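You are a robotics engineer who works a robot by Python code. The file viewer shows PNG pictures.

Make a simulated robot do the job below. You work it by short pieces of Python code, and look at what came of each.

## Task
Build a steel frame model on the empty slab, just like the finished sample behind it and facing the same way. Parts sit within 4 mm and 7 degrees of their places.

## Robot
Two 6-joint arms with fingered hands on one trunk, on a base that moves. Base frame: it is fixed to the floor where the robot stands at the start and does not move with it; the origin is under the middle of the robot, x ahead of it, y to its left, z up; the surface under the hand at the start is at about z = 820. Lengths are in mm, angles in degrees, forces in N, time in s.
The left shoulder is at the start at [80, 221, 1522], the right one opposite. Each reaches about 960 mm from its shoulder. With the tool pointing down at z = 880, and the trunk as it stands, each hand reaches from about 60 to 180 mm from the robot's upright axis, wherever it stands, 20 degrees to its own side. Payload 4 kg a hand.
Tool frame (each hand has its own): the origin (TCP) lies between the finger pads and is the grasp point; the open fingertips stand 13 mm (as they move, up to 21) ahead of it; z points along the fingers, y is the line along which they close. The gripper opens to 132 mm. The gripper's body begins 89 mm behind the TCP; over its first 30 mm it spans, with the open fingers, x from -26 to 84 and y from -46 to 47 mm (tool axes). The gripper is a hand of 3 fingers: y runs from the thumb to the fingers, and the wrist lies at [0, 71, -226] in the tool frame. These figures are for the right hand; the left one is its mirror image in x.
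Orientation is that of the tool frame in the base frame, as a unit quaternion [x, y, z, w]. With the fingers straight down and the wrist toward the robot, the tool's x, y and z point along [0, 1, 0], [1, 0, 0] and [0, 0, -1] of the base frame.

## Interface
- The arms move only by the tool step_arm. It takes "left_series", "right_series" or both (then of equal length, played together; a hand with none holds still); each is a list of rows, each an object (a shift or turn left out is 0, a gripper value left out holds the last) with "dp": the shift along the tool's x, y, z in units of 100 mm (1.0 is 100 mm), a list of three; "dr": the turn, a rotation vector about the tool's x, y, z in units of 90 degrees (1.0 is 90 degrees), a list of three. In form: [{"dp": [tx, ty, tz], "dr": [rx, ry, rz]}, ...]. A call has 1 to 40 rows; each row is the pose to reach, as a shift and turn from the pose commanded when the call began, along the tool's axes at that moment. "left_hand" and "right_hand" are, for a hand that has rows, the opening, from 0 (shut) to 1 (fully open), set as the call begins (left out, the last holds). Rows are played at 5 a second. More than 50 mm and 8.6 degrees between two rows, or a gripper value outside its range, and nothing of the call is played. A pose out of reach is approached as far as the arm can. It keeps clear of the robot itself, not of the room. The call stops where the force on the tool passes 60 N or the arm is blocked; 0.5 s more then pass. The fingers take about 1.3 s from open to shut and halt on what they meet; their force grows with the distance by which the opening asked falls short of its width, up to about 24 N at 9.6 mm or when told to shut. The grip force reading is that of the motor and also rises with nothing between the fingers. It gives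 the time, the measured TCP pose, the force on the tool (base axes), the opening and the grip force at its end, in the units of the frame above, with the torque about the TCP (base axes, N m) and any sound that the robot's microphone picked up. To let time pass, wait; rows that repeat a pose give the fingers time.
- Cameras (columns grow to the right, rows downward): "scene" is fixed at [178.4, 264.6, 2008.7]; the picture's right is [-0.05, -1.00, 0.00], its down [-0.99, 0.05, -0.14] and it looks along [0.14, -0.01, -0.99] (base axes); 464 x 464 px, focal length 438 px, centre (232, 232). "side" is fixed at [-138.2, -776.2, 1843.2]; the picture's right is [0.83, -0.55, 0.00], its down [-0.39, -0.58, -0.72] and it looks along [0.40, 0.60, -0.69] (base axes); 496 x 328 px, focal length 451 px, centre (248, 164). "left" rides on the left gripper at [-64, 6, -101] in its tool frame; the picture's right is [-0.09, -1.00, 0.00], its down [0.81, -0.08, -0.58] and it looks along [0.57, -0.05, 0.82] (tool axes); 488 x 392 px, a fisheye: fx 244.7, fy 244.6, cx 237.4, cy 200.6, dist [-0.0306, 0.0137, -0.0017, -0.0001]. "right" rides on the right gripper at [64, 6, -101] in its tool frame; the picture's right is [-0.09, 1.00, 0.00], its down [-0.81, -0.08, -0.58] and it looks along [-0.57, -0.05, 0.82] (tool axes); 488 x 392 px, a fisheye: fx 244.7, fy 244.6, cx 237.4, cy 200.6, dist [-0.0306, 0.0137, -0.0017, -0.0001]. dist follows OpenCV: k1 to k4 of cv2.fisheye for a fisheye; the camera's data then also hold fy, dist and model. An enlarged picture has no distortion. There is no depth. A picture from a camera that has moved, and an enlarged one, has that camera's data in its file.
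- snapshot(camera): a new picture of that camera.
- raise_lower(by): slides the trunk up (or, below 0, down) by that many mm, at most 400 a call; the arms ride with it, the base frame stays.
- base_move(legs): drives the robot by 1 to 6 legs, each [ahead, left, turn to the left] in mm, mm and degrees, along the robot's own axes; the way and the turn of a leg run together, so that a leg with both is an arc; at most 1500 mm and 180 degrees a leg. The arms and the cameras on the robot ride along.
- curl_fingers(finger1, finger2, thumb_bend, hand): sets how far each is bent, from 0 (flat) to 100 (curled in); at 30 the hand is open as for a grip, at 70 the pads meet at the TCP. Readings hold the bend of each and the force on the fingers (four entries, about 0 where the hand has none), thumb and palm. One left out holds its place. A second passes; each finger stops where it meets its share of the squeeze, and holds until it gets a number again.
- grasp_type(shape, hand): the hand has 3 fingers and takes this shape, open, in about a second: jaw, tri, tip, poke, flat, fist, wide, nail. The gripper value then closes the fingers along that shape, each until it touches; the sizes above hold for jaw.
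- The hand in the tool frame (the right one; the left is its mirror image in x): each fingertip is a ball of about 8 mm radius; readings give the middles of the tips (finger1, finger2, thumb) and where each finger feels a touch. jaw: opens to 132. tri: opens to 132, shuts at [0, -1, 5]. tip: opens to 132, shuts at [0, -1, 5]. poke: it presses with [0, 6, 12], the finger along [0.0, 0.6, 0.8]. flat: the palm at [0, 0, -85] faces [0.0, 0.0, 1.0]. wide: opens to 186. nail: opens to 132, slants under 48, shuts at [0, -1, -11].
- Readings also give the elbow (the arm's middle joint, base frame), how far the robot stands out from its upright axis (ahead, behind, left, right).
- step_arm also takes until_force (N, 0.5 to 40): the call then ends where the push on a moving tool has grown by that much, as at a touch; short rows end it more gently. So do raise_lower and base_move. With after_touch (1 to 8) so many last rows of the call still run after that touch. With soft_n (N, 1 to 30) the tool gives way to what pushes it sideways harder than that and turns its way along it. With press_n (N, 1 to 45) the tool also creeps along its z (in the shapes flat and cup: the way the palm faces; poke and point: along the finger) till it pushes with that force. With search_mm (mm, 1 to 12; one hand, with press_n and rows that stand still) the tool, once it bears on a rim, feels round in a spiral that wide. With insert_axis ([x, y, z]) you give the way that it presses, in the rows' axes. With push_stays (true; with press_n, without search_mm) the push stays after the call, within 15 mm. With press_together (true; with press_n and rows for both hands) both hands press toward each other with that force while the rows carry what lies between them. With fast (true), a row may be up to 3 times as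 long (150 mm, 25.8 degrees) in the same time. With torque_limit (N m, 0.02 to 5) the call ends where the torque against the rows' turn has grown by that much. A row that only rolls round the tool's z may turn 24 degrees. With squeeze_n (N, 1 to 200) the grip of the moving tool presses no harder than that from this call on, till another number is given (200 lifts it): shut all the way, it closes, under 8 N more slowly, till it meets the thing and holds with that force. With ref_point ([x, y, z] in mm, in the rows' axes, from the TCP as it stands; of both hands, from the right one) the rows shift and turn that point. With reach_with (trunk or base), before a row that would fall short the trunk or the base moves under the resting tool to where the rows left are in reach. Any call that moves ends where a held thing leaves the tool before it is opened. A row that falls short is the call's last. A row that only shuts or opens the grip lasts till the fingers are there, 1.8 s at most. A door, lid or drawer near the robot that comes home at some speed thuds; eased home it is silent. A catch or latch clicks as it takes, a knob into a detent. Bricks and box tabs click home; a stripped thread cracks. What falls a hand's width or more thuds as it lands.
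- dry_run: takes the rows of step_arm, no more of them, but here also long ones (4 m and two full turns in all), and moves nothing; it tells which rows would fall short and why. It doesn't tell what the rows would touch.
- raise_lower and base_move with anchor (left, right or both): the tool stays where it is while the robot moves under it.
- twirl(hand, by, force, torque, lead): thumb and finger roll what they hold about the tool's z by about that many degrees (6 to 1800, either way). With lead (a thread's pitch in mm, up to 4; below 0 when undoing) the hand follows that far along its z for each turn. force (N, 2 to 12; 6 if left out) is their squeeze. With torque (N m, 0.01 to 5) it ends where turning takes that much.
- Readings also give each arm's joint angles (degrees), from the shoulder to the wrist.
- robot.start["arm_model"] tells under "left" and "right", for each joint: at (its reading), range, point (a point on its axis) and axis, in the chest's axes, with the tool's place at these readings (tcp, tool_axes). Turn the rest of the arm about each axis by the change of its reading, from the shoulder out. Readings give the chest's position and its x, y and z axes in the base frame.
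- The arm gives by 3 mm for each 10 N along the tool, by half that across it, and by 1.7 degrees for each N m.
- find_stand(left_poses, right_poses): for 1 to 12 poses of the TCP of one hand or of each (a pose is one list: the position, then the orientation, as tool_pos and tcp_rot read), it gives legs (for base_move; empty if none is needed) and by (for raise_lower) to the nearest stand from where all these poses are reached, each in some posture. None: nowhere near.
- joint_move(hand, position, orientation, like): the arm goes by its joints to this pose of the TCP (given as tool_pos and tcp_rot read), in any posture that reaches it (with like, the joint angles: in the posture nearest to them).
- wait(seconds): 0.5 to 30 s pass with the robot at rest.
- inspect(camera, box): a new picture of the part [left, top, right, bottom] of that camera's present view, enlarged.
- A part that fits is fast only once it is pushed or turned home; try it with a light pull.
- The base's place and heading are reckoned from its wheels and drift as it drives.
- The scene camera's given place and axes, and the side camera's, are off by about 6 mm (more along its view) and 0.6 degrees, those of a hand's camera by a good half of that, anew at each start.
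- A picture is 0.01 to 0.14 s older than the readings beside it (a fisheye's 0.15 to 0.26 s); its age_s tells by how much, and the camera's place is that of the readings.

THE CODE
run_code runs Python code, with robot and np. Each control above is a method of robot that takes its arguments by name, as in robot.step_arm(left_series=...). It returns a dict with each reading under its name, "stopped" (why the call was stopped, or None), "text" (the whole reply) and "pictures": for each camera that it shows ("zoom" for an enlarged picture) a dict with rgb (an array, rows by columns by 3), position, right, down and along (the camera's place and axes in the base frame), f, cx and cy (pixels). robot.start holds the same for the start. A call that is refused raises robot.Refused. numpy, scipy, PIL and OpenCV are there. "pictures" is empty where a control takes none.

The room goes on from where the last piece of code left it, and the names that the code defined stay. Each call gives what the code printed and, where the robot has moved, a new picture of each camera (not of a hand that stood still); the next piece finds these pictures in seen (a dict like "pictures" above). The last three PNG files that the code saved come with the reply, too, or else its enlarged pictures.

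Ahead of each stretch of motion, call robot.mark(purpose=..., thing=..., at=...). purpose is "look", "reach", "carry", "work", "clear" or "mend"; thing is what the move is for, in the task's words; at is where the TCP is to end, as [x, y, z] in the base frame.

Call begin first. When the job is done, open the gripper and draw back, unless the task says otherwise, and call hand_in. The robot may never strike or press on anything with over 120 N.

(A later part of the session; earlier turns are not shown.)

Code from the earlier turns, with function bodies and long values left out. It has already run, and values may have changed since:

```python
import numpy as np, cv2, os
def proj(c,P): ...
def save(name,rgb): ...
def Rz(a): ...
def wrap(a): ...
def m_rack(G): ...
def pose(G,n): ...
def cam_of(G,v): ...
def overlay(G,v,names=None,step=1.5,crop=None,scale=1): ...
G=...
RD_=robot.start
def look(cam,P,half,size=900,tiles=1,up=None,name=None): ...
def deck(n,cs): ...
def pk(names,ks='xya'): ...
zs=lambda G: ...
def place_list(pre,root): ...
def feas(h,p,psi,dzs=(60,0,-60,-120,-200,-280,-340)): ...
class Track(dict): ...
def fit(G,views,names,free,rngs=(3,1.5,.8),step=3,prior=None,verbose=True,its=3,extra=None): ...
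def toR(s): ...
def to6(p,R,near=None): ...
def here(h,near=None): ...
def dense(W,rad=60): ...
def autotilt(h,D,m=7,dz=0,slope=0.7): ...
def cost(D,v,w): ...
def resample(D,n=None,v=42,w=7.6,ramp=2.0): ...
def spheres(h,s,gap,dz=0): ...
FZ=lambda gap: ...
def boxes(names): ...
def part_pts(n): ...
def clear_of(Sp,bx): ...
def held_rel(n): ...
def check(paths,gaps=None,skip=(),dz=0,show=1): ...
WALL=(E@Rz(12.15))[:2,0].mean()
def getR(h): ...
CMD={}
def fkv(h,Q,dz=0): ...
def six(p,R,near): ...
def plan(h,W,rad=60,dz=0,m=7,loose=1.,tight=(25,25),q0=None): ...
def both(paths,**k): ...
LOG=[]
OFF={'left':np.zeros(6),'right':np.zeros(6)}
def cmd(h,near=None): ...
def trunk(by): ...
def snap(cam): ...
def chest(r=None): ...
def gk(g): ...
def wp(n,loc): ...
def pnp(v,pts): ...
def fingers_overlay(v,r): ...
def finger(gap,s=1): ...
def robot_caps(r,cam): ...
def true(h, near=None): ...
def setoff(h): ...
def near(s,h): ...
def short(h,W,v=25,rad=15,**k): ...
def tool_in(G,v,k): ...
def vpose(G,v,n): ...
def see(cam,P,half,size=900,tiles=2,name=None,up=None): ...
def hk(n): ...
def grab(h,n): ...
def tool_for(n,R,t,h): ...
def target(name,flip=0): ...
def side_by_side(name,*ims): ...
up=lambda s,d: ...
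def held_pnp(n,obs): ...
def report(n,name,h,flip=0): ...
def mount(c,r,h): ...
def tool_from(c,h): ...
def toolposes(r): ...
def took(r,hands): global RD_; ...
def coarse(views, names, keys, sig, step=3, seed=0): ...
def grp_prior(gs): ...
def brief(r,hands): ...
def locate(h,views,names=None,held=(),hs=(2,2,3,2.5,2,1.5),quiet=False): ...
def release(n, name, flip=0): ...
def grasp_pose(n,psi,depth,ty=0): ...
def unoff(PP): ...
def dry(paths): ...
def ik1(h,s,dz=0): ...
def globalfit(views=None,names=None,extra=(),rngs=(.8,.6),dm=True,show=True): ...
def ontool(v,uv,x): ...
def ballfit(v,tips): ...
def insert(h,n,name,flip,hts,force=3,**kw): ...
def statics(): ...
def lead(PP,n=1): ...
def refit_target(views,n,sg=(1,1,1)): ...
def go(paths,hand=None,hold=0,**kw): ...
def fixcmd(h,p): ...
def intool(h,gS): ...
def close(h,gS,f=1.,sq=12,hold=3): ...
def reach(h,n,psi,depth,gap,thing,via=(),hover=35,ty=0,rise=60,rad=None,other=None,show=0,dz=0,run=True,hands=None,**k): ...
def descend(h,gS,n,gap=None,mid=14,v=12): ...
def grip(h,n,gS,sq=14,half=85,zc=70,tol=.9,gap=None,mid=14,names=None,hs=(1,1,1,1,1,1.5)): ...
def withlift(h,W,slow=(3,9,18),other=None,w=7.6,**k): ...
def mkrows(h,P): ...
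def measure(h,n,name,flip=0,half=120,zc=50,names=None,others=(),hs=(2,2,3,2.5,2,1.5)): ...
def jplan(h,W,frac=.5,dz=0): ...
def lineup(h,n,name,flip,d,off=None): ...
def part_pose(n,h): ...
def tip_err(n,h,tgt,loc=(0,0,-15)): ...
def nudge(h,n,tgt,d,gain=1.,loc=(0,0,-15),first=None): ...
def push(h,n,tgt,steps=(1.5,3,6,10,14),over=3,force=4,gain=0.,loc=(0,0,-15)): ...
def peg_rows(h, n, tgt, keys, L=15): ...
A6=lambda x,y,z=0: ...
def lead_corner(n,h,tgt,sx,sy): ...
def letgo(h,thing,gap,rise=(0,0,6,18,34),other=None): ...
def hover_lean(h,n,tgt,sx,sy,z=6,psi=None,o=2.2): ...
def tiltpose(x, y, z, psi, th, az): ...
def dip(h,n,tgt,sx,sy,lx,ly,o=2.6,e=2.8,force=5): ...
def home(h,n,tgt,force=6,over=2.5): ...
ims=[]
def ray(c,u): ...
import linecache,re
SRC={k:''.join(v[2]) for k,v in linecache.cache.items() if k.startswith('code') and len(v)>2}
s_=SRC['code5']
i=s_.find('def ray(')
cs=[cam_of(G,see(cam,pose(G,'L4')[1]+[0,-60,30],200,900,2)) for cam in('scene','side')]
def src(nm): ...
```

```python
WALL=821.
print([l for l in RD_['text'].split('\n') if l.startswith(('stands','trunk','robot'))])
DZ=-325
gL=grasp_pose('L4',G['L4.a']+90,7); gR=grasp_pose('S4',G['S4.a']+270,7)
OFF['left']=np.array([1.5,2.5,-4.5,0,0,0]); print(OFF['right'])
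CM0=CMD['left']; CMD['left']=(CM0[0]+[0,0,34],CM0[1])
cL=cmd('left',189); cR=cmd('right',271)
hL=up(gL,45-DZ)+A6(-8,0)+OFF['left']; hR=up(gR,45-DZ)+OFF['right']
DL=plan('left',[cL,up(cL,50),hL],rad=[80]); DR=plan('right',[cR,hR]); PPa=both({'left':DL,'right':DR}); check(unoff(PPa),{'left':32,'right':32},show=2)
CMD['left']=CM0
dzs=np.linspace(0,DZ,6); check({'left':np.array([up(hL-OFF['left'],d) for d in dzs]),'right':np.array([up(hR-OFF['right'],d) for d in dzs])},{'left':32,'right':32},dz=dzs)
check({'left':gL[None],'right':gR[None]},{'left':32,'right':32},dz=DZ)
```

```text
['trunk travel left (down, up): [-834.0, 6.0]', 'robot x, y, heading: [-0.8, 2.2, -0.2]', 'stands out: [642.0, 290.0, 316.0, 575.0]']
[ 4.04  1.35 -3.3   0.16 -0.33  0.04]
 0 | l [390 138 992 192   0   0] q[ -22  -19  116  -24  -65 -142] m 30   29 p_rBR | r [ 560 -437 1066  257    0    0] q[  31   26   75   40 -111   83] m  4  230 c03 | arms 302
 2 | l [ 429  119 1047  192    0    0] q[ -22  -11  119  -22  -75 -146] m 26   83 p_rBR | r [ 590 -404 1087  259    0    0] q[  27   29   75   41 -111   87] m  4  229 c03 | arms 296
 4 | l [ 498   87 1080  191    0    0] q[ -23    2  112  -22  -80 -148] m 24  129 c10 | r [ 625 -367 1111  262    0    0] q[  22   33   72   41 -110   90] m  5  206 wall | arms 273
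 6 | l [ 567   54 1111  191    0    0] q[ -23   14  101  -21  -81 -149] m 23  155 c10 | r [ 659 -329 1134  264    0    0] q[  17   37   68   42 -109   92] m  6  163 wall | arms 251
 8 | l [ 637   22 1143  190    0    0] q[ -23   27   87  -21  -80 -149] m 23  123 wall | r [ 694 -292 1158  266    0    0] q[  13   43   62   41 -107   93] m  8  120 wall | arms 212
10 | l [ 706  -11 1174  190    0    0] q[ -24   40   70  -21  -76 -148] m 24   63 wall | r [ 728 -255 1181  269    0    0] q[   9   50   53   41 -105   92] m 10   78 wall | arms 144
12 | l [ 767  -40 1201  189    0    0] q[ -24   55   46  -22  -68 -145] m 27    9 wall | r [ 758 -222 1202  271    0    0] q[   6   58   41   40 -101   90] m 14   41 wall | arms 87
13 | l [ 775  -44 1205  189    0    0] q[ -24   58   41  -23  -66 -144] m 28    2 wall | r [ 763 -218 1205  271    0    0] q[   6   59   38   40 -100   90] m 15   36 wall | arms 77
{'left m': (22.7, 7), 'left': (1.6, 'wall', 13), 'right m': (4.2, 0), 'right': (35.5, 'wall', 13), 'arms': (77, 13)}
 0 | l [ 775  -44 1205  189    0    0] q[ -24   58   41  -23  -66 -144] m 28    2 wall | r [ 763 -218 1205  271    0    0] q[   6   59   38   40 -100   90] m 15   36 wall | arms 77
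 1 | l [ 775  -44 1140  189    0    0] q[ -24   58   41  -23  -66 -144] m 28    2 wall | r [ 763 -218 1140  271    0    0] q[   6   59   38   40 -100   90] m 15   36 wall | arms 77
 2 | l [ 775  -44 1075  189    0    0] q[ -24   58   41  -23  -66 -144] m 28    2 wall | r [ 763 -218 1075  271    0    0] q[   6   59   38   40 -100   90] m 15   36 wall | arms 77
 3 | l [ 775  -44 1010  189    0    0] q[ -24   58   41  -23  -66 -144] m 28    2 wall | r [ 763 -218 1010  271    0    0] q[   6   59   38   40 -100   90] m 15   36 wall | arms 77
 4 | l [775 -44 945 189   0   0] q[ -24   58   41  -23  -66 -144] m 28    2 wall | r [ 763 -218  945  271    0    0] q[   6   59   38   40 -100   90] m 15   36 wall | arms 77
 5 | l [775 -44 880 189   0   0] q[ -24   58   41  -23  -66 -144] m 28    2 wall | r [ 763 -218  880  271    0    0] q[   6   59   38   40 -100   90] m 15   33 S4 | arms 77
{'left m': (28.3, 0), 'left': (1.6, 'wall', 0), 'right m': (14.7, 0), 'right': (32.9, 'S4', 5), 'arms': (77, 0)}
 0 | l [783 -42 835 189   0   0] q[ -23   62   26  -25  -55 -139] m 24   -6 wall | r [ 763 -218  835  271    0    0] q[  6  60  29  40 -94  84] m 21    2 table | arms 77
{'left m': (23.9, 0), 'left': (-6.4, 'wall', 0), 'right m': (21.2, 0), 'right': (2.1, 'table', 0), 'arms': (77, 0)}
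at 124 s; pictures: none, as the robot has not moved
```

```python
src('finger'); src('spheres'); src('fingers_overlay')
for gap in (26,32):
  for tx in (0,-5,-8,-12):
    g=gL.copy(); g[4]=tx; g[:3]=gL[:3]+toR(gL)@[0,0,4.5]-toR(g)@[0,0,4.5]
    S=spheres('left',g,gap,DZ); d=822-S[:,:3]@Rz(12.15)[:,0]-S[:,3]; i=d.argmin()
    print(gap,tx,'wall',round(d[i],1),'at tool',toR(g).T@(S[i,:3]-g[:3]),S[i,3],'table',round((S[:,2]-S[:,3]).min()-820,1),[ (dz,round(ik1('left',g,dz)[1])) for dz in(-220,-250,-280,-325)])
```

```text
code33 def finger(gap,s=1):
    d=gap-28
    if s>0: return [(gap/2+8,4.7),(37+d*.40,-11-d*.06),(49+d*.19,-41),(28,-92)]
    return [(gap/2+8.5,3.7),(34+d*.42,-11-d*.04),(58+d*.16,-35),(28,-90)]

code21 def spheres(h,s,gap,dz=0):
    p,R=s[:3],toR(s); q,_=ik1(h,s,dz); sg=1 if h=='right' else -1; L=[]
    def seg(a,b,r0,r1,tag):
        n=max(2,int(np.linalg.norm(b-a)/(min(r0,r1)*.6))+1)
        for t in np.linspace(0,1,n): L.append((*(a+(b-a)*t),r0+(r1-r0)*t,tag))
    for x,y in ((12,1),(-12,1),(0,-1)):
        tip,kn,b=[p+R@np.array([x,y*a,z]) for a,z in finger(gap)]
        seg(tip,kn,8.5,11,0); seg(kn,b,13,13,0)
    seg(p+R@[0,0,-125],p+R@[0,25,-172],48,45,1); seg(p+R@[30*sg,6,-120],p+R@[68*sg,6,-108],12,20,1)
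    w=p+R@[0,71,-226]; seg(p+R@[0,25,-172],w,45,62,1)
    if q is not None:
        ch=chest(); pts=fk_chest(h,q,True)[2]@ch['R'].T+ch['p']+[0,0,dz]; seg(w,pts[3],58,62,2); seg(pts[3],pts[1],68,70,2)
    return np.array(L)

code32 def fingers_overlay(v,r):
    im=v['rgb'].copy(); c=cam_of(G,v); h=v['cam']; p,R=v['tool'][h[0]]
    Sp=spheres(h,to6(p,R),r[h+'_finger_gap'])
    for s in Sp[Sp[:,4]==0]:
        q=s[:3]-c['position']; 
        if q@c['along']<30: continue
        u=proj(c,s[:3])[0]; cv2.circle(im,(int(u[0]),int(u[1])),int(c['f']*s[3]/(q@c['along'])),(0,255,0),1,cv2.LINE_AA)
    return im

26 0 wall -4.5 at tool [ -0.   -57.68 -35.  ] 12.0 table 2.2 [(-220, -99), (-250, -99), (-280, -99), (-325, 24)]
26 -5 wall -0.8 at tool [ -0.   -57.68 -35.  ] 12.0 table 0.3 [(-220, -99), (-250, -99), (-280, 24), (-325, 33)]
26 -8 wall 1.6 at tool [  0.   -57.68 -35.  ] 12.0 table -0.8 [(-220, -99), (-250, 16), (-280, 31), (-325, 34)]
26 -12 wall 5.0 at tool [  0.   -57.68 -35.  ] 12.0 table -2.2 [(-220, -99), (-250, 29), (-280, 38), (-325, 35)]
32 0 wall -5.4 at tool [ -0.   -58.64 -35.  ] 12.0 table 2.2 [(-220, -99), (-250, -99), (-280, -99), (-325, 24)]
32 -5 wall -1.8 at tool [ -0.   -58.64 -35.  ] 12.0 table 0.1 [(-220, -99), (-250, -99), (-280, 24), (-325, 33)]
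32 -8 wall 0.6 at tool [  0.   -58.64 -35.  ] 12.0 table -1.2 [(-220, -99), (-250, 16), (-280, 31), (-325, 34)]
32 -12 wall 4.0 at tool [ -0.   -58.64 -35.  ] 12.0 table -2.8 [(-220, -99), (-250, 29), (-280, 38), (-325, 35)]
at 124 s; pictures: none, as the robot has not moved
```

```python
seen_=set()
for r in LOG:
    for h in('left','right'):
        if h+'_finger_gap' in r:
            k=(h,round(r[h+'_finger_gap']/3))
            if k not in seen_: seen_.add(k); print(h,r[h+'_finger_gap'],r[h+'_fingertips'])
for gap,o in((50,14.5),(60,19.5),(70,24.5)):
    g=grasp_pose('L4',G['L4.a']+90,8); g[:3]+=toR(g)@[0,o,0]
    S=spheres('left',g,gap,DZ); d=822-S[:,:3]@Rz(12.15)[:,0]-S[:,3]; print(gap,'wall',round(d.min(),1),[ (dz,round(ik1('left',g,dz)[1])) for dz in(-250,-280,-300,-325)]); check({'left':g[None]},{'left':gap},dz=DZ,show=0)
print([ (dz,round(ik1('right',gR,dz)[1])) for dz in(-250,-280,-300,-325)])
v=see('side',pose(G,'S3')[1],70,900,1); save('a.png',v['rgb'])
```

```text
left 132.0 [[-11.8, 73.4, 4.5], [12.0, 74.4, 4.9], [-0.1, -74.5, 3.5]]
right 131.6 [[13.0, 74.0, 4.5], [-11.9, 73.6, 5.2], [0.1, -74.9, 4.2]]
left 28.2 [[-12.5, 22.6, 4.3], [12.1, 22.2, 4.3], [0.1, -23.0, 3.5]]
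right 29.2 [[12.3, 22.9, 5.4], [-12.4, 22.9, 4.5], [-0.2, -24.5, 3.5]]
left 17.5 [[-12.0, 17.2, 5.0], [11.6, 17.2, 4.7], [0.3, -17.2, 3.5]]
left 3.2 [[-12.3, 9.4, 5.8], [12.4, 10.0, 6.0], [0.0, -10.6, 3.6]]
left 29.6 [[-12.1, 22.4, 5.9], [12.1, 22.1, 5.6], [0.1, -24.5, 3.7]]
right 17.3 [[11.8, 15.6, 5.4], [-11.9, 15.8, 5.3], [0.5, -17.2, 4.2]]
right 4.4 [[11.8, 11.2, 4.9], [-11.1, 11.1, 5.2], [-0.3, -8.4, 4.1]]
right 4.5 [[11.8, 11.2, 4.9], [-11.1, 11.1, 5.2], [-0.3, -8.4, 4.1]]
right 35.9 [[11.4, 26.5, 3.9], [-11.7, 25.0, 5.5], [-0.1, -27.2, 3.7]]
right 21.7 [[11.5, 19.4, 5.4], [-11.2, 19.6, 4.2], [-0.2, -16.9, 3.4]]
left 33.8 [[-12.1, 24.6, 6.1], [11.3, 25.5, 6.1], [0.4, -26.0, 3.8]]
right 26.6 [[11.3, 20.7, 5.4], [-11.9, 22.3, 6.2], [0.5, -23.4, 4.2]]
left 20.7 [[-11.4, 17.4, 5.3], [12.4, 17.2, 5.5], [0.3, -17.9, 2.9]]
left 35.8 [[-11.6, 25.6, 4.8], [11.5, 26.1, 4.6], [-0.3, -26.9, 4.3]]
50 wall 6.2 [(-250, -99), (-280, 20), (-300, 29), (-325, 31)]
{'left m': (31.2, 0), 'left': (1.1, 'table', 0), 'right m': (3.9, 0), 'right': (-94.8, 'table', 0), 'arms': (273, 0)}
60 wall 9.6 [(-250, -99), (-280, 26), (-300, 32), (-325, 31)]
{'left m': (30.8, 0), 'left': (1.1, 'table', 0), 'right m': (3.9, 0), 'right': (-94.8, 'table', 0), 'arms': (273, 0)}
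70 wall 13.0 [(-250, 12), (-280, 30), (-300, 33), (-325, 30)]
{'left m': (30.4, 0), 'left': (1.1, 'table', 0), 'right m': (3.9, 0), 'right': (-94.8, 'table', 0), 'arms': (273, 0)}
[(-250, -99), (-280, -99), (-300, 14), (-325, 21)]
at 124 s; pictures: a.png
```

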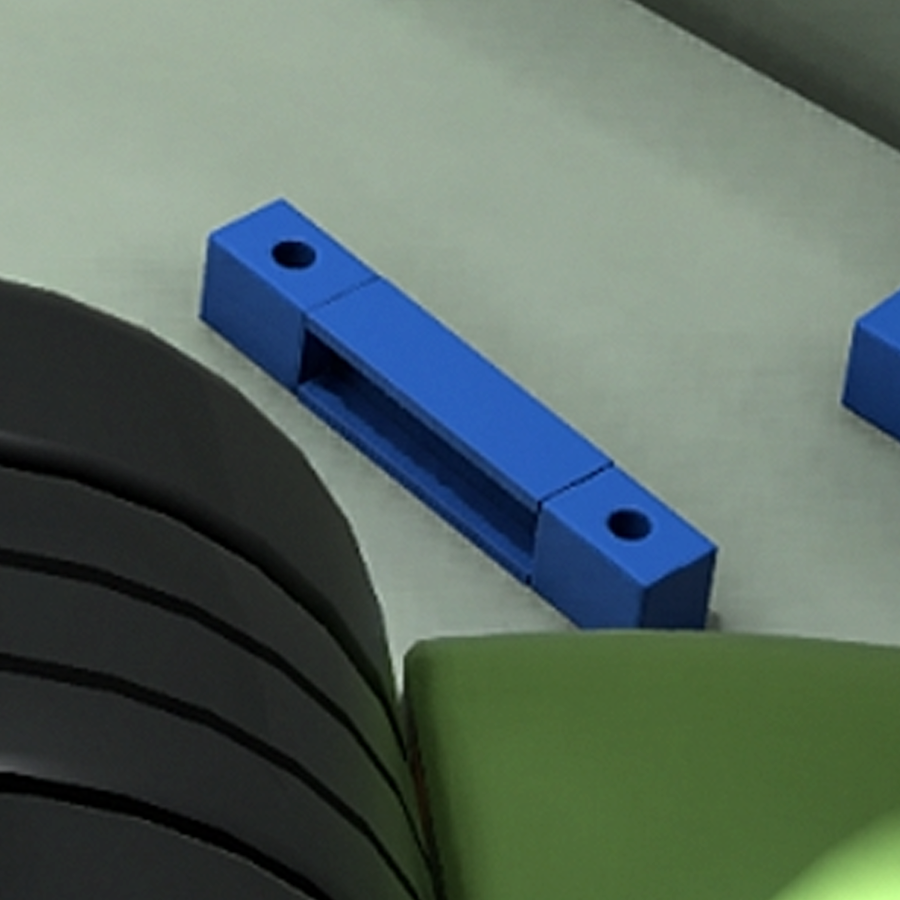

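```python
DZ=-315
def gL4(depth=8):
    g=grasp_pose('L4',G['L4.a']+90,depth); g[:3]+=toR(g)@[0,21,0]; return g
gL=gL4(); gR=grasp_pose('S4',G['S4.a']+270,8)
OFF['left']=np.array([1.5,2.5,-4.5,0,0,0])
CM0=CMD['left']; CMD['left']=(CM0[0]+[0,0,34],CM0[1])
cL=cmd('left',189); cR=cmd('right',271)
hL=up(gL,45-DZ)+A6(-8,0)+OFF['left']; hR=up(gR,45-DZ)+OFF['right']
DL=plan('left',[cL,up(cL,50),hL],rad=[80]); DR=plan('right',[cR,hR]); PPa=both({'left':DL,'right':DR}); check(unoff(PPa),{'left':64,'right':30},show=0)
CMD['left']=CM0
letgo('left','back-right lower column',28)
if dry(PPa):
    robot.mark(purpose='reach',thing='a long and a short beam at the back',at=[float(x) for x in gL[:3]])
    go(PPa,hand={'left':64/132,'right':30/132})
    vS=see('side',[303,222,880],170,1100,2); vT=see('scene',[303,222,880],170,1100,2)
    save('a.png',overlay(G,vS,['p_rFL','p_rBL','p_rBR','p_rFR','p_yF','p_yR'],step=5)); save('b.png',overlay(G,vT,['p_rFL','p_rBL','p_rBR','p_rFR','p_yF','p_yR'],step=5))
```

```text
{'left m': (23.4, 7), 'left': (17.4, 'wall', 13), 'right m': (4.3, 0), 'right': (35.5, 'wall', 13), 'arms': (75, 13)}
t125.9 left [ 388.83  137.91  980.21 -167.7     0.21    0.03] F [-0.7, 0.1, -0.1] M [0.02, 0.01, 0.01] gap 28.6 ff [0.0, 0.0, 0.0, 0.1, 0.0, 0.0] tips [[-11.7, 21.9, 5.5], [12.1, 22.3, 5.3], [-0.2, -22.1, 3.8]] q [-22.1, -19.0, 0.0, 114.2, -24.0, -62.6, -140.9] chest [4.2, -1.3, 1580.5]
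['every row is in reach']
t130.1 left [ 750.92  -47.98 1196.7  -170.9     0.04    0.19] F [0.2, 0.1, -0.3] M [-0.01, -0.02, 0.0] gap 63.1 ff [0.0, 0.1, 0.0, 0.2, 0.0, 0.0] tips [[-11.6, 39.6, 5.2], [11.6, 39.4, 4.7], [-0.1, -41.3, 4.2]] q [-25.0, 51.6, 0.0, 52.4, -22.5, -70.4, -144.6] chest [6.7, -1.0, 1581.0]
t130.1 right [ 762.52 -218.13 1194.78  -88.45   -0.45    0.16] F [-0.1, -0.7, 0.4] M [0.0, 0.01, -0.02] gap 28.9 ff [0.1, 0.1, 0.0, 0.0, 0.0, 0.0] tips [[12.5, 23.2, 4.8], [-12.0, 23.5, 5.3], [-0.1, -23.5, 3.8]] q [5.9, 57.4, 0.0, 40.8, 40.9, -100.6, 89.4] chest [6.7, -1.0, 1581.0]
at 130 s; pictures: scene, right, left, side, a.png, b.png
```

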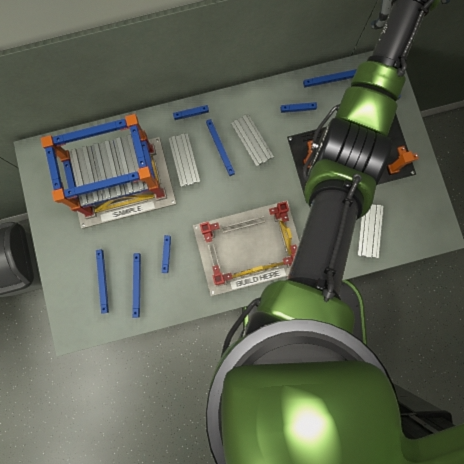

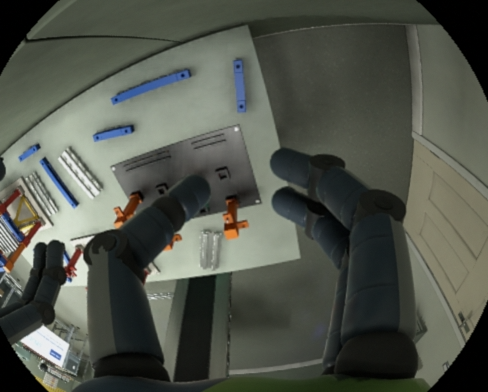

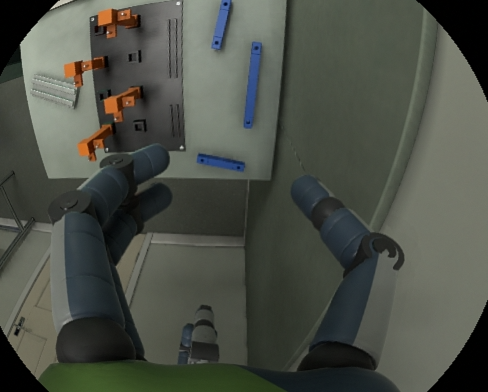

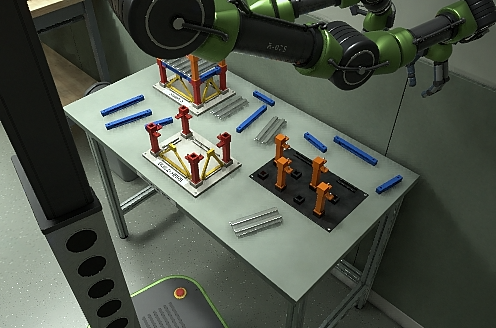

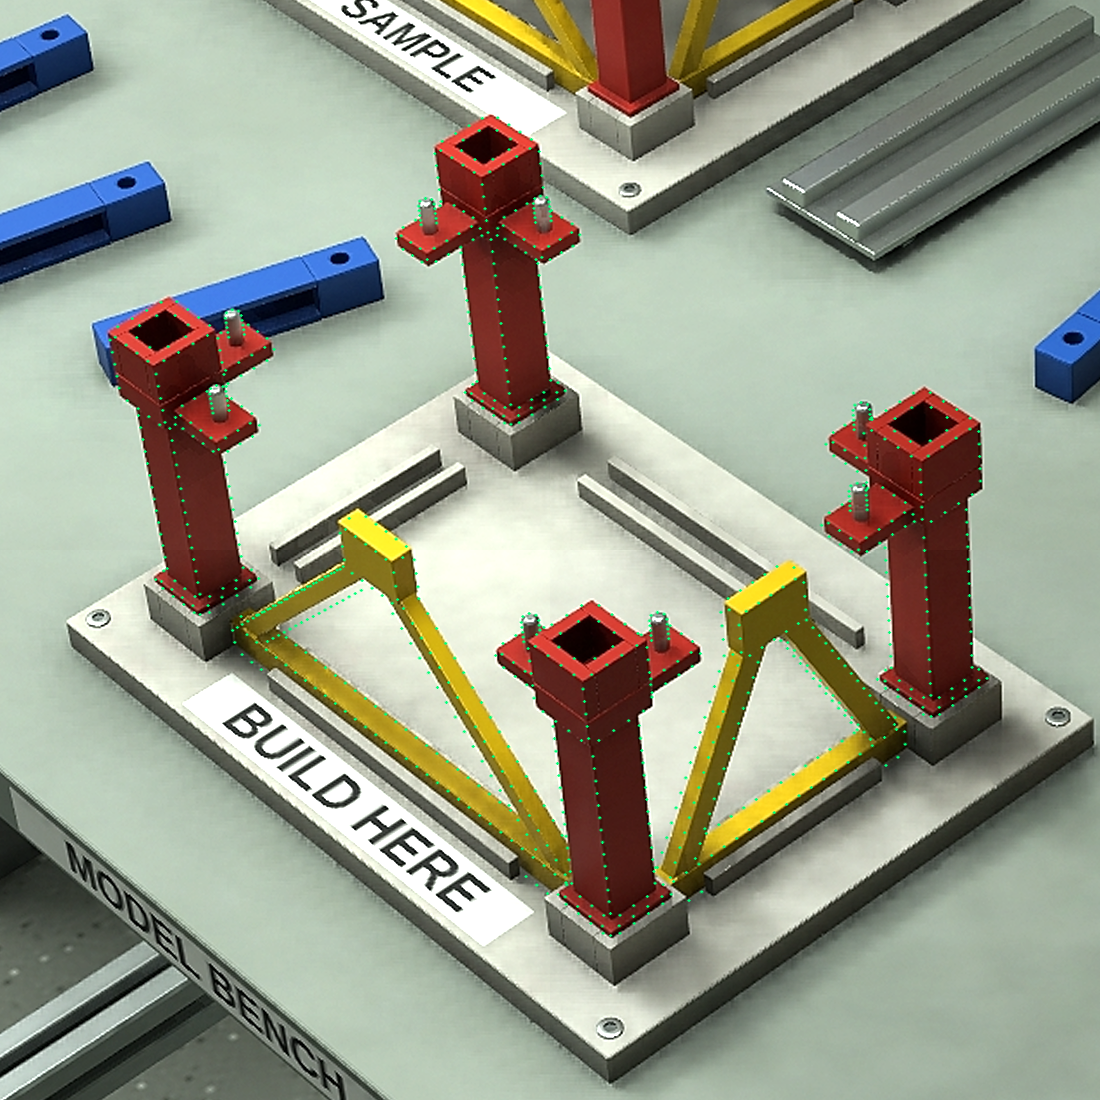

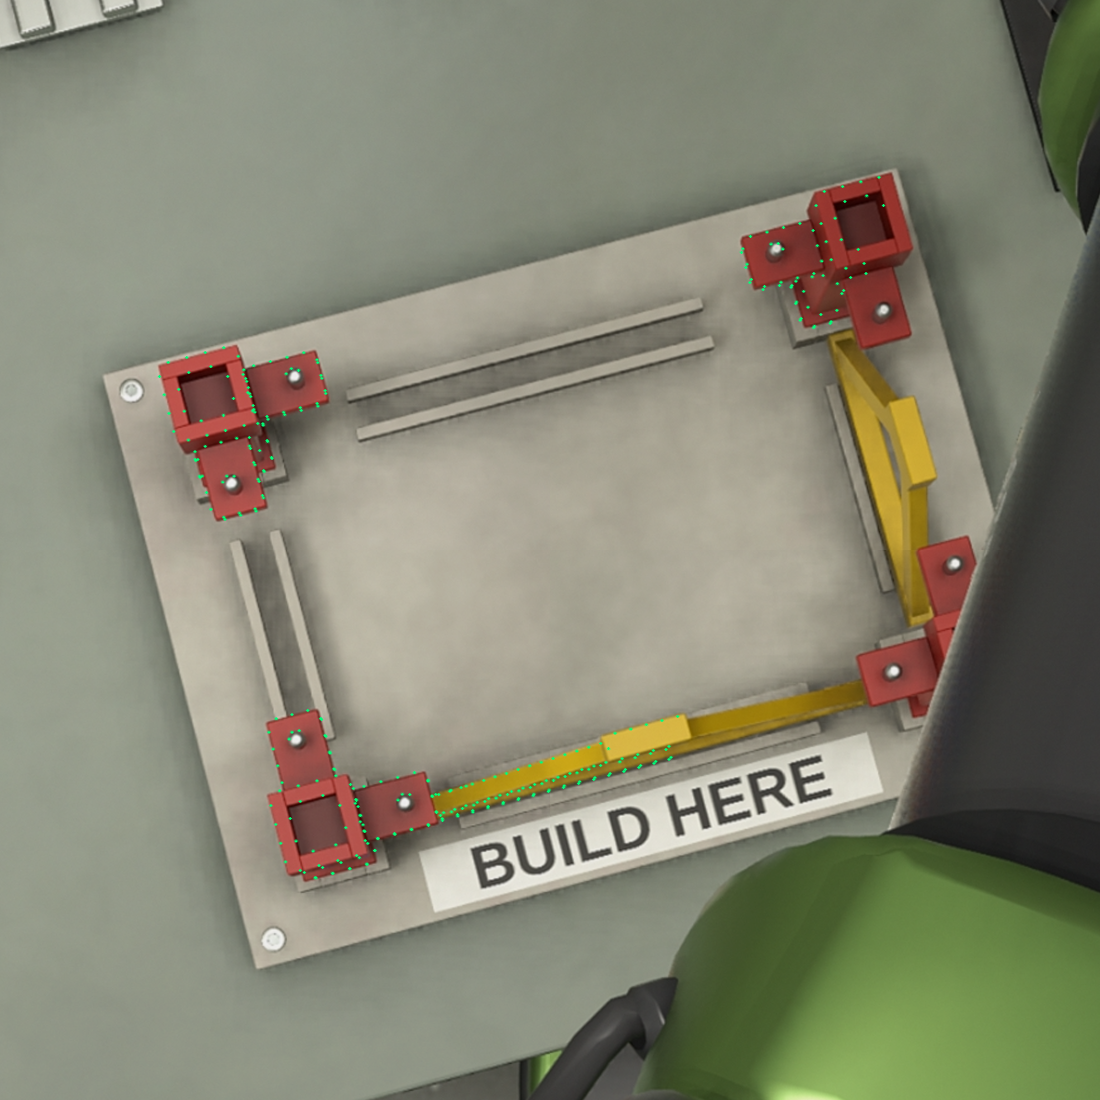

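```python
A=Rz(12.15); ims=[]; VV={}
for cam in('left','right'):
    p=np.array(snap(cam)['position']); pl=A.T@p; print(cam,pl)
    v=see(cam,A@[821,pl[1]+(-25 if cam=='left' else 0),1180],70,700,1,up=np.array([0,0,1.])); VV[cam]=v; im=v['rgb'].copy(); c=cam_of(G,v)
    for z in range(1060,1300,20):
        u=proj(c,(A@[821,pl[1]+(-25 if cam=='left' else 0),z])[None])[0]; cv2.circle(im,tuple(np.round(u).astype(int)),2,(255,0,0),-1); cv2.putText(im,str(z),(int(u[0])+8,int(u[1])),0,.45,(255,255,0),1)
    ims.append(im)
side_by_side('a.png',*ims)
v=see('side',A@[821,-300,1150],350,900,1); save('b.png',v['rgb'])
```

```text
left [ 721.51 -140.4  1297.5 ]
right [ 760.91 -392.13 1295.9 ]
at 130 s; pictures: a.png, b.png
```

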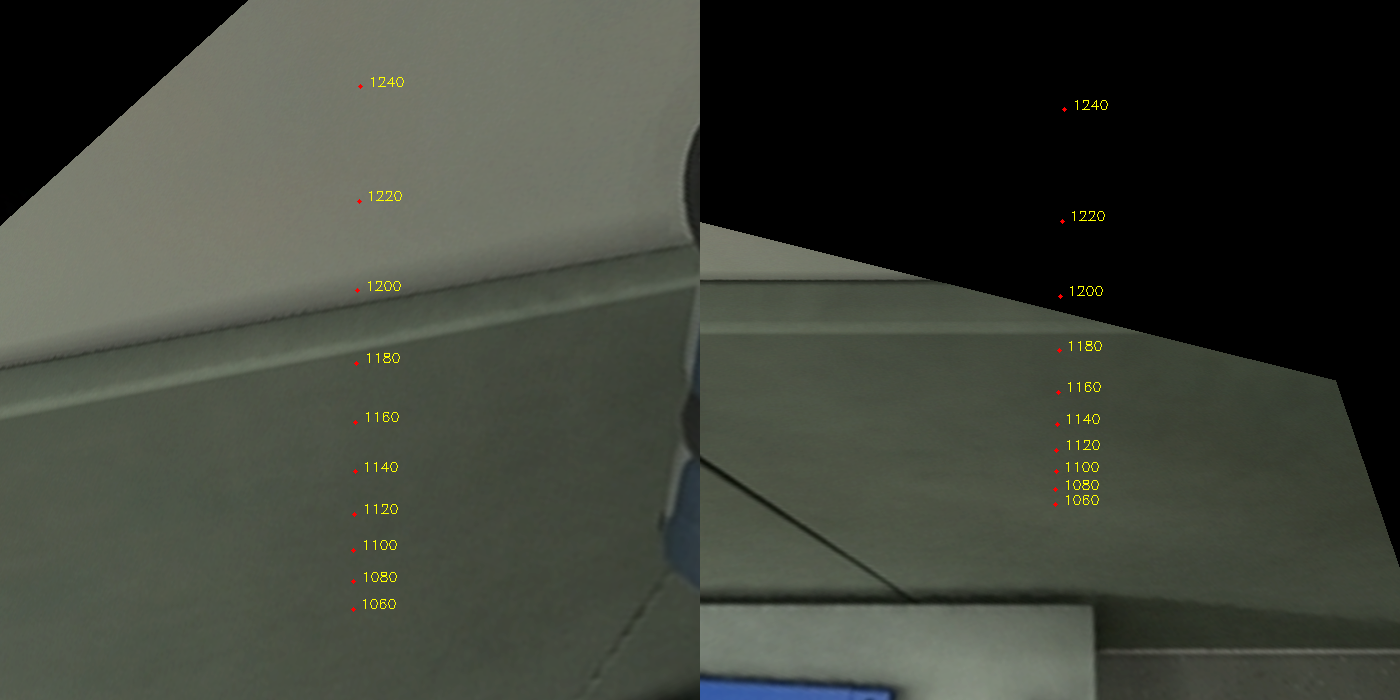

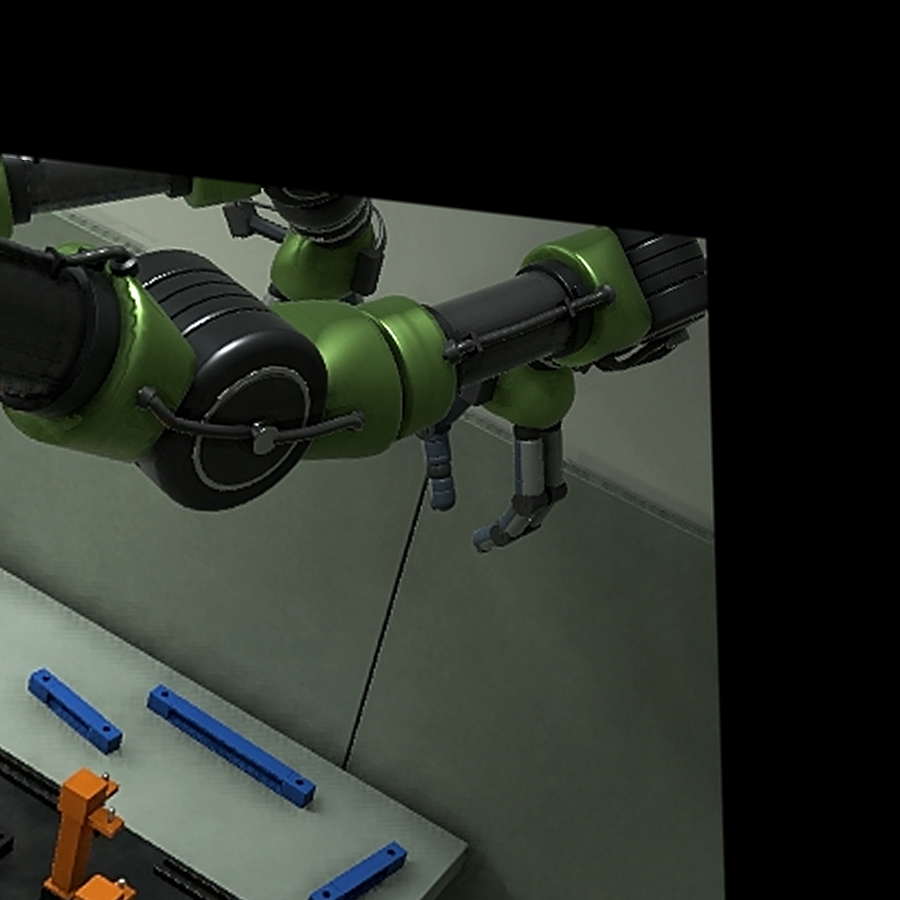

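```python
def placed_fit(views,names,ks=('x','y','a','z','rx','ry'),sg=(.5,.5,2,.3,.4,.4),rngs=(1.5,.8,.6)):
    for n in names:
        k,x,y,a,z=place_list('','slab')[n[2:]]; K=[n+'.'+q for q in ks]; a=G[n+'.a']+wrap(a-G[n+'.a']+0) if abs(wrap(a-G[n+'.a']))<90 else G[n+'.a']+wrap(a+180-G[n+'.a'])
        nom=dict(x=x,y=y,a=a,z=0,rx=0,ry=0)
        try: sd=fit(G,views,[n],K,rngs=rngs,step=1.5,prior={n+'.'+q:(nom[q],s) for q,s in zip(ks,sg)},verbose=False)
        except Exception as ex: print(n,'not seen',ex); continue
        d=Rz(G['slab.a']).T@[G[n+'.x']-x,G[n+'.y']-y,G[n+'.z']]; print(n,'off (slab axes)',d,'yaw %.2f'%(G[n+'.a']-a),'tilt',np.array([G[n+'.rx'],G[n+'.ry']]),'sd',np.array(list(sd.values())))
vS['caps']=[]; vT['caps']=[c for c in vT['caps'] if 0]
REDS=['p_rFL','p_rBL','p_rBR','p_rFR']; placed_fit([vS,vT],REDS); placed_fit([vS,vT],['p_yF','p_yR'],sg=(1,1,1,.3,2,.3),rngs=(2,1,.6))
r=trunk(DZ)
vl=see('left',pose(G,'L4')[1]+[-30,-30,0],170,1200,3); locate('left',[vl],names=statics())
vr=see('right',pose(G,'S4')[1]+[-30,30,0],170,1200,3); locate('right',[vr],names=statics())
refit_target([vl,vr],'L4'); refit_target([vl,vr],'S4')
save('a.png',overlay(G,vl,statics(),step=4)); save('b.png',overlay(G,vr,statics(),step=4))
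```

```text
p_rFL off (slab axes) [-0.38  0.48  0.2 ] yaw -0.45 tilt [0.1  0.03] sd [0.05 0.1  0.09 0.05 0.06 0.04]
p_rBL off (slab axes) [-0.26 -0.24  0.13] yaw 0.03 tilt [-0.04  0.08] sd [0.07 0.07 0.1  0.05 0.05 0.04]
p_rBR off (slab axes) [ 0.29 -0.31  0.21] yaw -0.20 tilt [-0.11 -0.04] sd [0.06 0.08 0.1  0.05 0.05 0.04]
p_rFR off (slab axes) [-0.14 -0.16  0.15] yaw -0.36 tilt [-0.01 -0.15] sd [0.06 0.09 0.1  0.06 0.05 0.06]
p_yF off (slab axes) [ 0.53 -0.04  0.05] yaw 0.02 tilt [-0.05  0.14] sd [0.03 0.07 0.03 0.06 0.03 0.05]
p_yR off (slab axes) [ 0.93 -0.52  0.31] yaw 0.16 tilt [ 0.06 -0.01] sd [0.04 0.04 0.04 0.05 0.04 0.05]
t134.9 left [ 751.28  -47.08  880.55 -170.84    0.04    0.14] F [-0.1, -0.4, -0.3] M [-0.02, 0.0, 0.0] gap 63.1 ff [0.0, 0.0, 0.0, 0.0, 0.0, 0.0] tips [[-11.6, 39.6, 5.2], [11.6, 39.4, 4.7], [-0.1, -41.3, 4.2]] q [-25.0, 51.7, 0.0, 52.1, -22.5, -70.2, -144.6] chest [6.1, -1.4, 1267.6]
t134.9 right [ 761.08 -217.88  880.16  -88.49   -0.46    0.08] F [0.1, -0.4, -0.2] M [0.03, 0.01, 0.01] gap 28.9 ff [0.0, 0.0, 0.0, 0.0, 0.0, 0.0] tips [[12.5, 23.2, 4.8], [-12.0, 23.5, 5.3], [-0.1, -23.5, 3.8]] q [5.8, 57.7, 0.0, 40.2, 40.9, -100.4, 89.2] chest [6.1, -1.4, 1267.6]
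trunk moved -313.4000000000001
fit n 723 median |e| mm 0.093
left true [ 751.41  -47.03  881.69 -170.85   -0.06    0.19] corr [-0.06  0.12  1.06 -0.04 -0.11 -0.  ] read-true [ 1.99 -0.17 -0.49] cmd-true [ 4.79  2.43 -7.13  0.17  0.06 -0.19]
fit n 1581 median |e| mm 0.312
right true [ 760.93 -218.21  880.43  -88.52   -0.4     0.24] corr [-0.44 -0.26  0.44 -0.06 -0.16 -0.03] read-true [-0.53 -0.79 -0.23] cmd-true [ 5.87  1.91 -4.67 -0.1   0.06 -0.19]
L4 moved in my model by [-0.02  0.03 -0.03]
S4 moved in my model by [ 0.09 -0.02 -0.09]
at 135 s; pictures: scene, right, left, side, a.png, b.png
```

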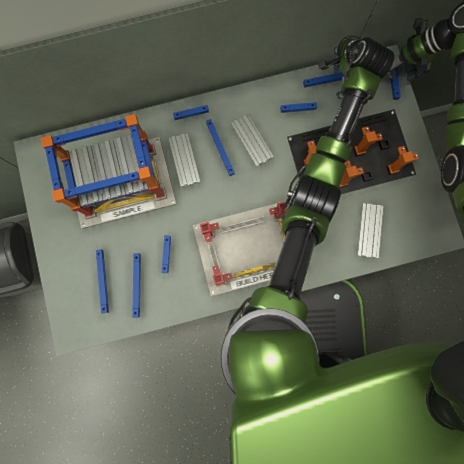

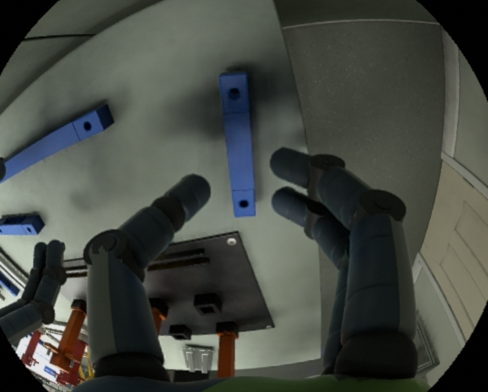

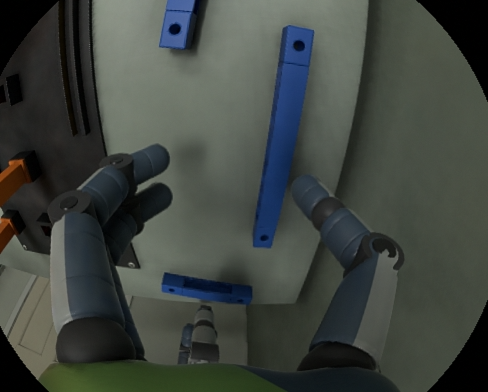

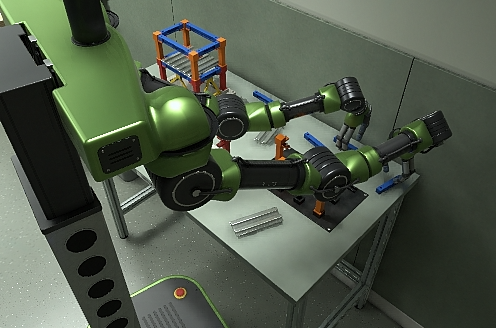

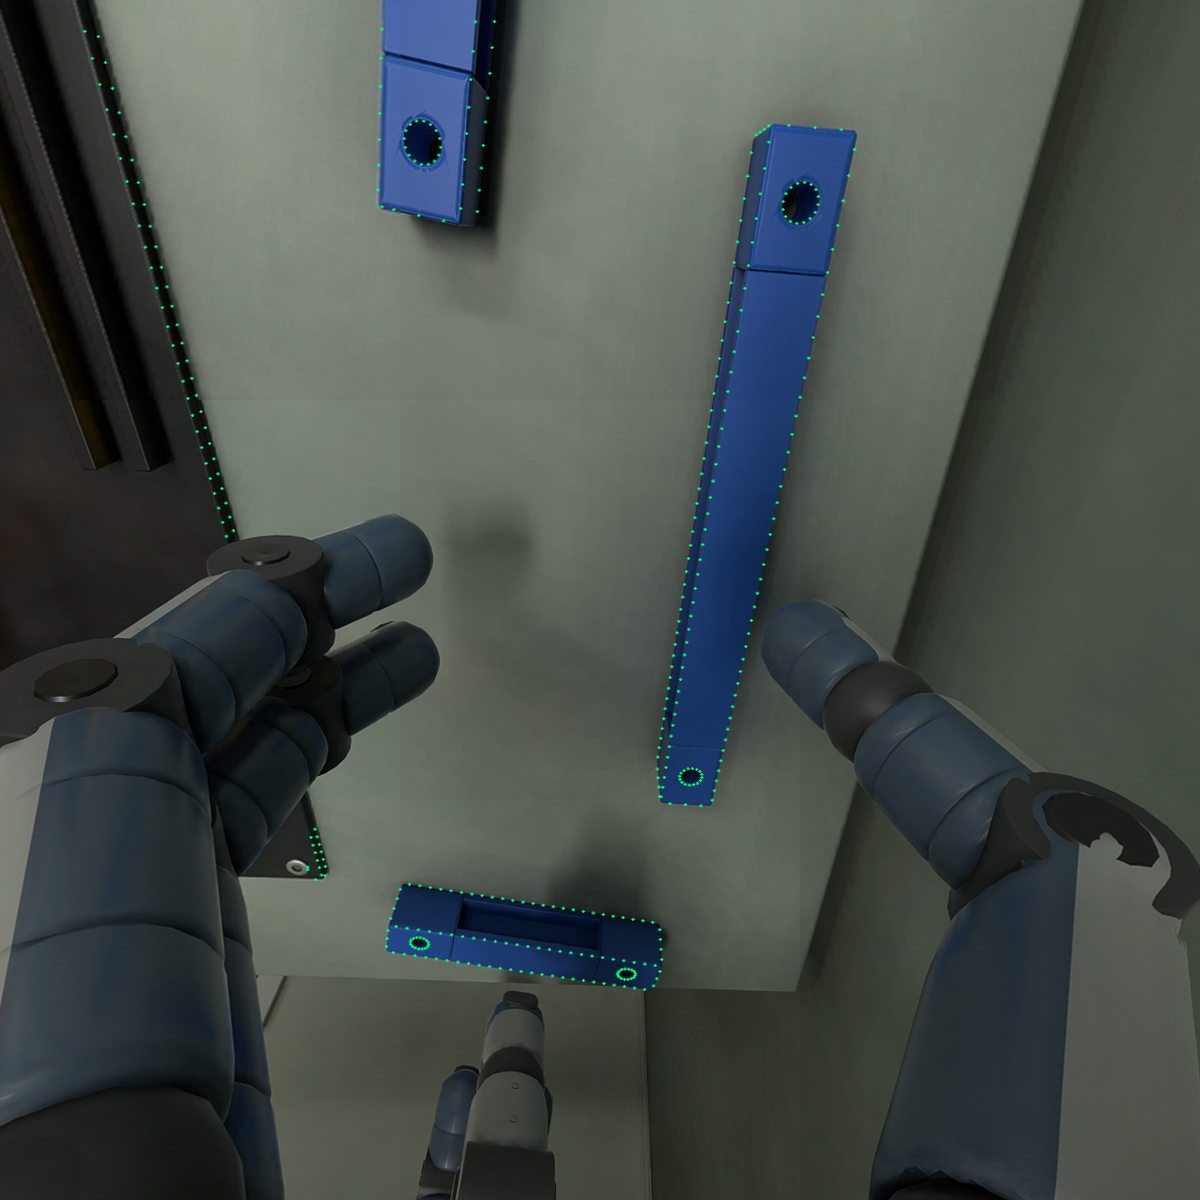

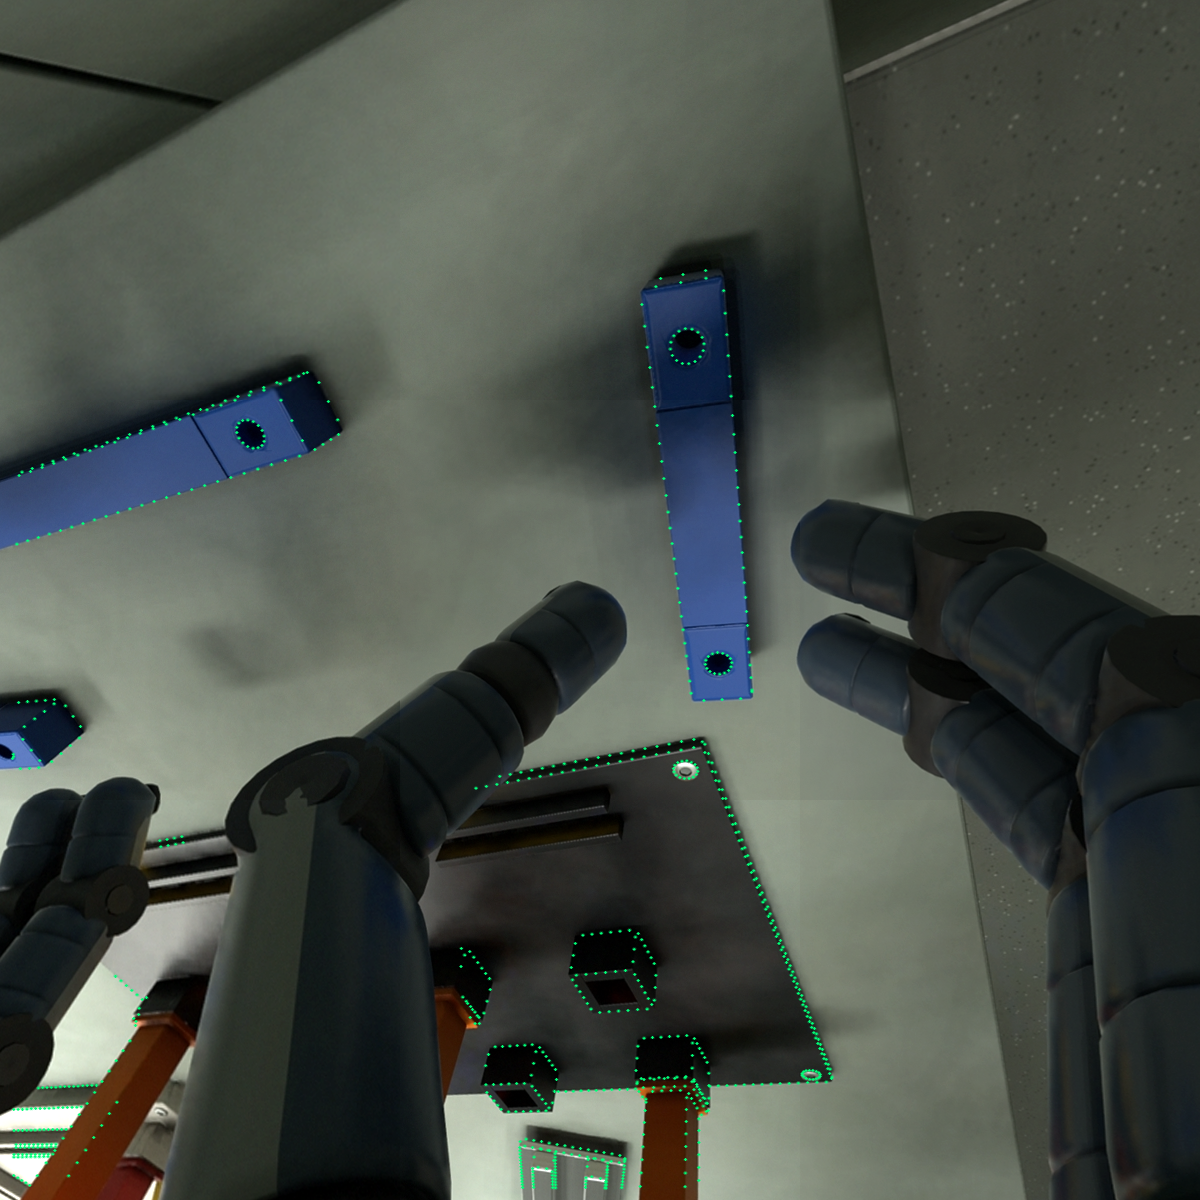

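```python
gL=near(gL4(7.5),'left'); gR=near(grasp_pose('S4',G['S4.a']+270,7.5),'right')
PP=both({h:dense([cmd(h),up(g,22)+OFF[h],g+OFF[h]],10) for h,g in(('left',gL),('right',gR))},v=12,ramp=1.5)
check(unoff(PP),{'left':63,'right':29},show=1)
go(PP,hold=2)
vl=see('left',pose(G,'L4')[1]+[-20,0,0],130,1200,3); locate('left',[vl],names=statics()); intool('left',gL)
vr=see('right',pose(G,'S4')[1]+[0,20,0],130,1200,3); locate('right',[vr],names=['L4','S4','rack']); intool('right',gR)
save('a.png',overlay(G,vl,statics(),step=4)); save('b.png',overlay(G,vr,statics(),step=4))
```

```text
0 | l [ 753  -47  878 -171    0    0] q[ -25   52   51  -22  -69 -144] m 28   19 wall | r [ 761 -218  877  -89    0    0] q[  6  58  38  41 -99  89] m 16   30 S4 | arms 77
 1 | l [ 757  -46  869 -171    0    0] q[ -25   53   48  -23  -67 -144] m 28   15 wall | r [ 762 -218  868  -89    0    0] q[  6  59  36  40 -98  88] m 17   21 S4 | arms 76
 2 | l [ 761  -46  859 -171    0    0] q[ -24   54   44  -23  -65 -143] m 29   11 wall | r [ 763 -218  858  -89    0    0] q[  6  59  33  40 -96  86] m 19   13 S4 | arms 76
 3 | l [ 762  -45  848 -171    0    0] q[ -24   54   42  -24  -63 -142] m 30    5 L4 | r [ 763 -218  847  -89    0    0] q[  6  60  31  40 -94  85] m 21    7 S4 | arms 76
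 4 | l [ 763  -45  838 -171    0    0] q[ -24   54   40  -24  -61 -141] m 31    3 L4 | r [ 763 -218  838  -89    0    0] q[  6  60  28  40 -93  84] m 22    5 table | arms 76
 5 | l [ 763  -45  835 -171    0    0] q[ -24   54   39  -24  -61 -141] m 31    2 table | r [ 763 -218  835  -89    0    0] q[  6  61  27  40 -92  83] m 23    2 table | arms 76
{'left m': (27.7, 0), 'left': (1.6, 'table', 5), 'right m': (15.6, 0), 'right': (1.6, 'table', 5), 'arms': (76, 1)}
t136.9 left [ 761.42  -47.14  833.94 -170.83    0.12    0.04] F [0.1, -0.2, 2.8] M [0.01, 0.09, -0.01] gap 63.1 ff [1.4, 0.9, 0.0, 0.0, 0.0, 0.0] tips [[-11.6, 39.6, 5.2], [12.1, 40.1, 3.5], [-0.1, -41.3, 4.2]] q [-24.5, 54.3, 0.0, 39.2, -24.1, -60.6, -140.6] chest [3.9, -1.3, 1267.5]
t136.9 right [ 765.13 -217.61  835.18  -88.6     0.19   -0.09] F [-0.1, -1.5, 4.4] M [-0.09, -0.02, 0.01] gap 29.1 ff [1.1, 2.5, 0.1, 0.0, 1.1, 0.0] tips [[12.5, 23.2, 4.8], [-12.2, 23.2, 4.7], [-0.1, -23.5, 3.8]] q [5.6, 61.1, 0.0, 25.8, 39.6, -92.0, 82.4] chest [3.9, -1.3, 1267.5]
fit n 541 median |e| mm 0.092
left true [ 763.05  -47.41  834.73 -170.86    0.02    0.11] corr [ 1.46 -0.17  0.7  -0.05 -0.11 -0.03] read-true [ 0.15 -0.19 -0.13] cmd-true [ 4.25  4.48 -7.3   0.32  0.05 -0.31]
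tool off by (tool axes) [ 2.11 -0.21 -0.17] [-0.15  0.02  0.11]
fit n 813 median |e| mm 0.215
right true [ 764.45 -217.38  835.29  -88.62    0.11   -0.  ] corr [-0.83  0.05  0.2   0.08 -0.08 -0.03] read-true [ 1.15 -1.02 -1.09] cmd-true [ 4.27  1.62 -5.4  -0.34 -0.05 -0.19]
tool off by (tool axes) [ 1.61 -0.25 -0.74] [ 0.25  0.11 -0.  ]
at 137 s; pictures: scene, right, left, side, a.png, b.png
```

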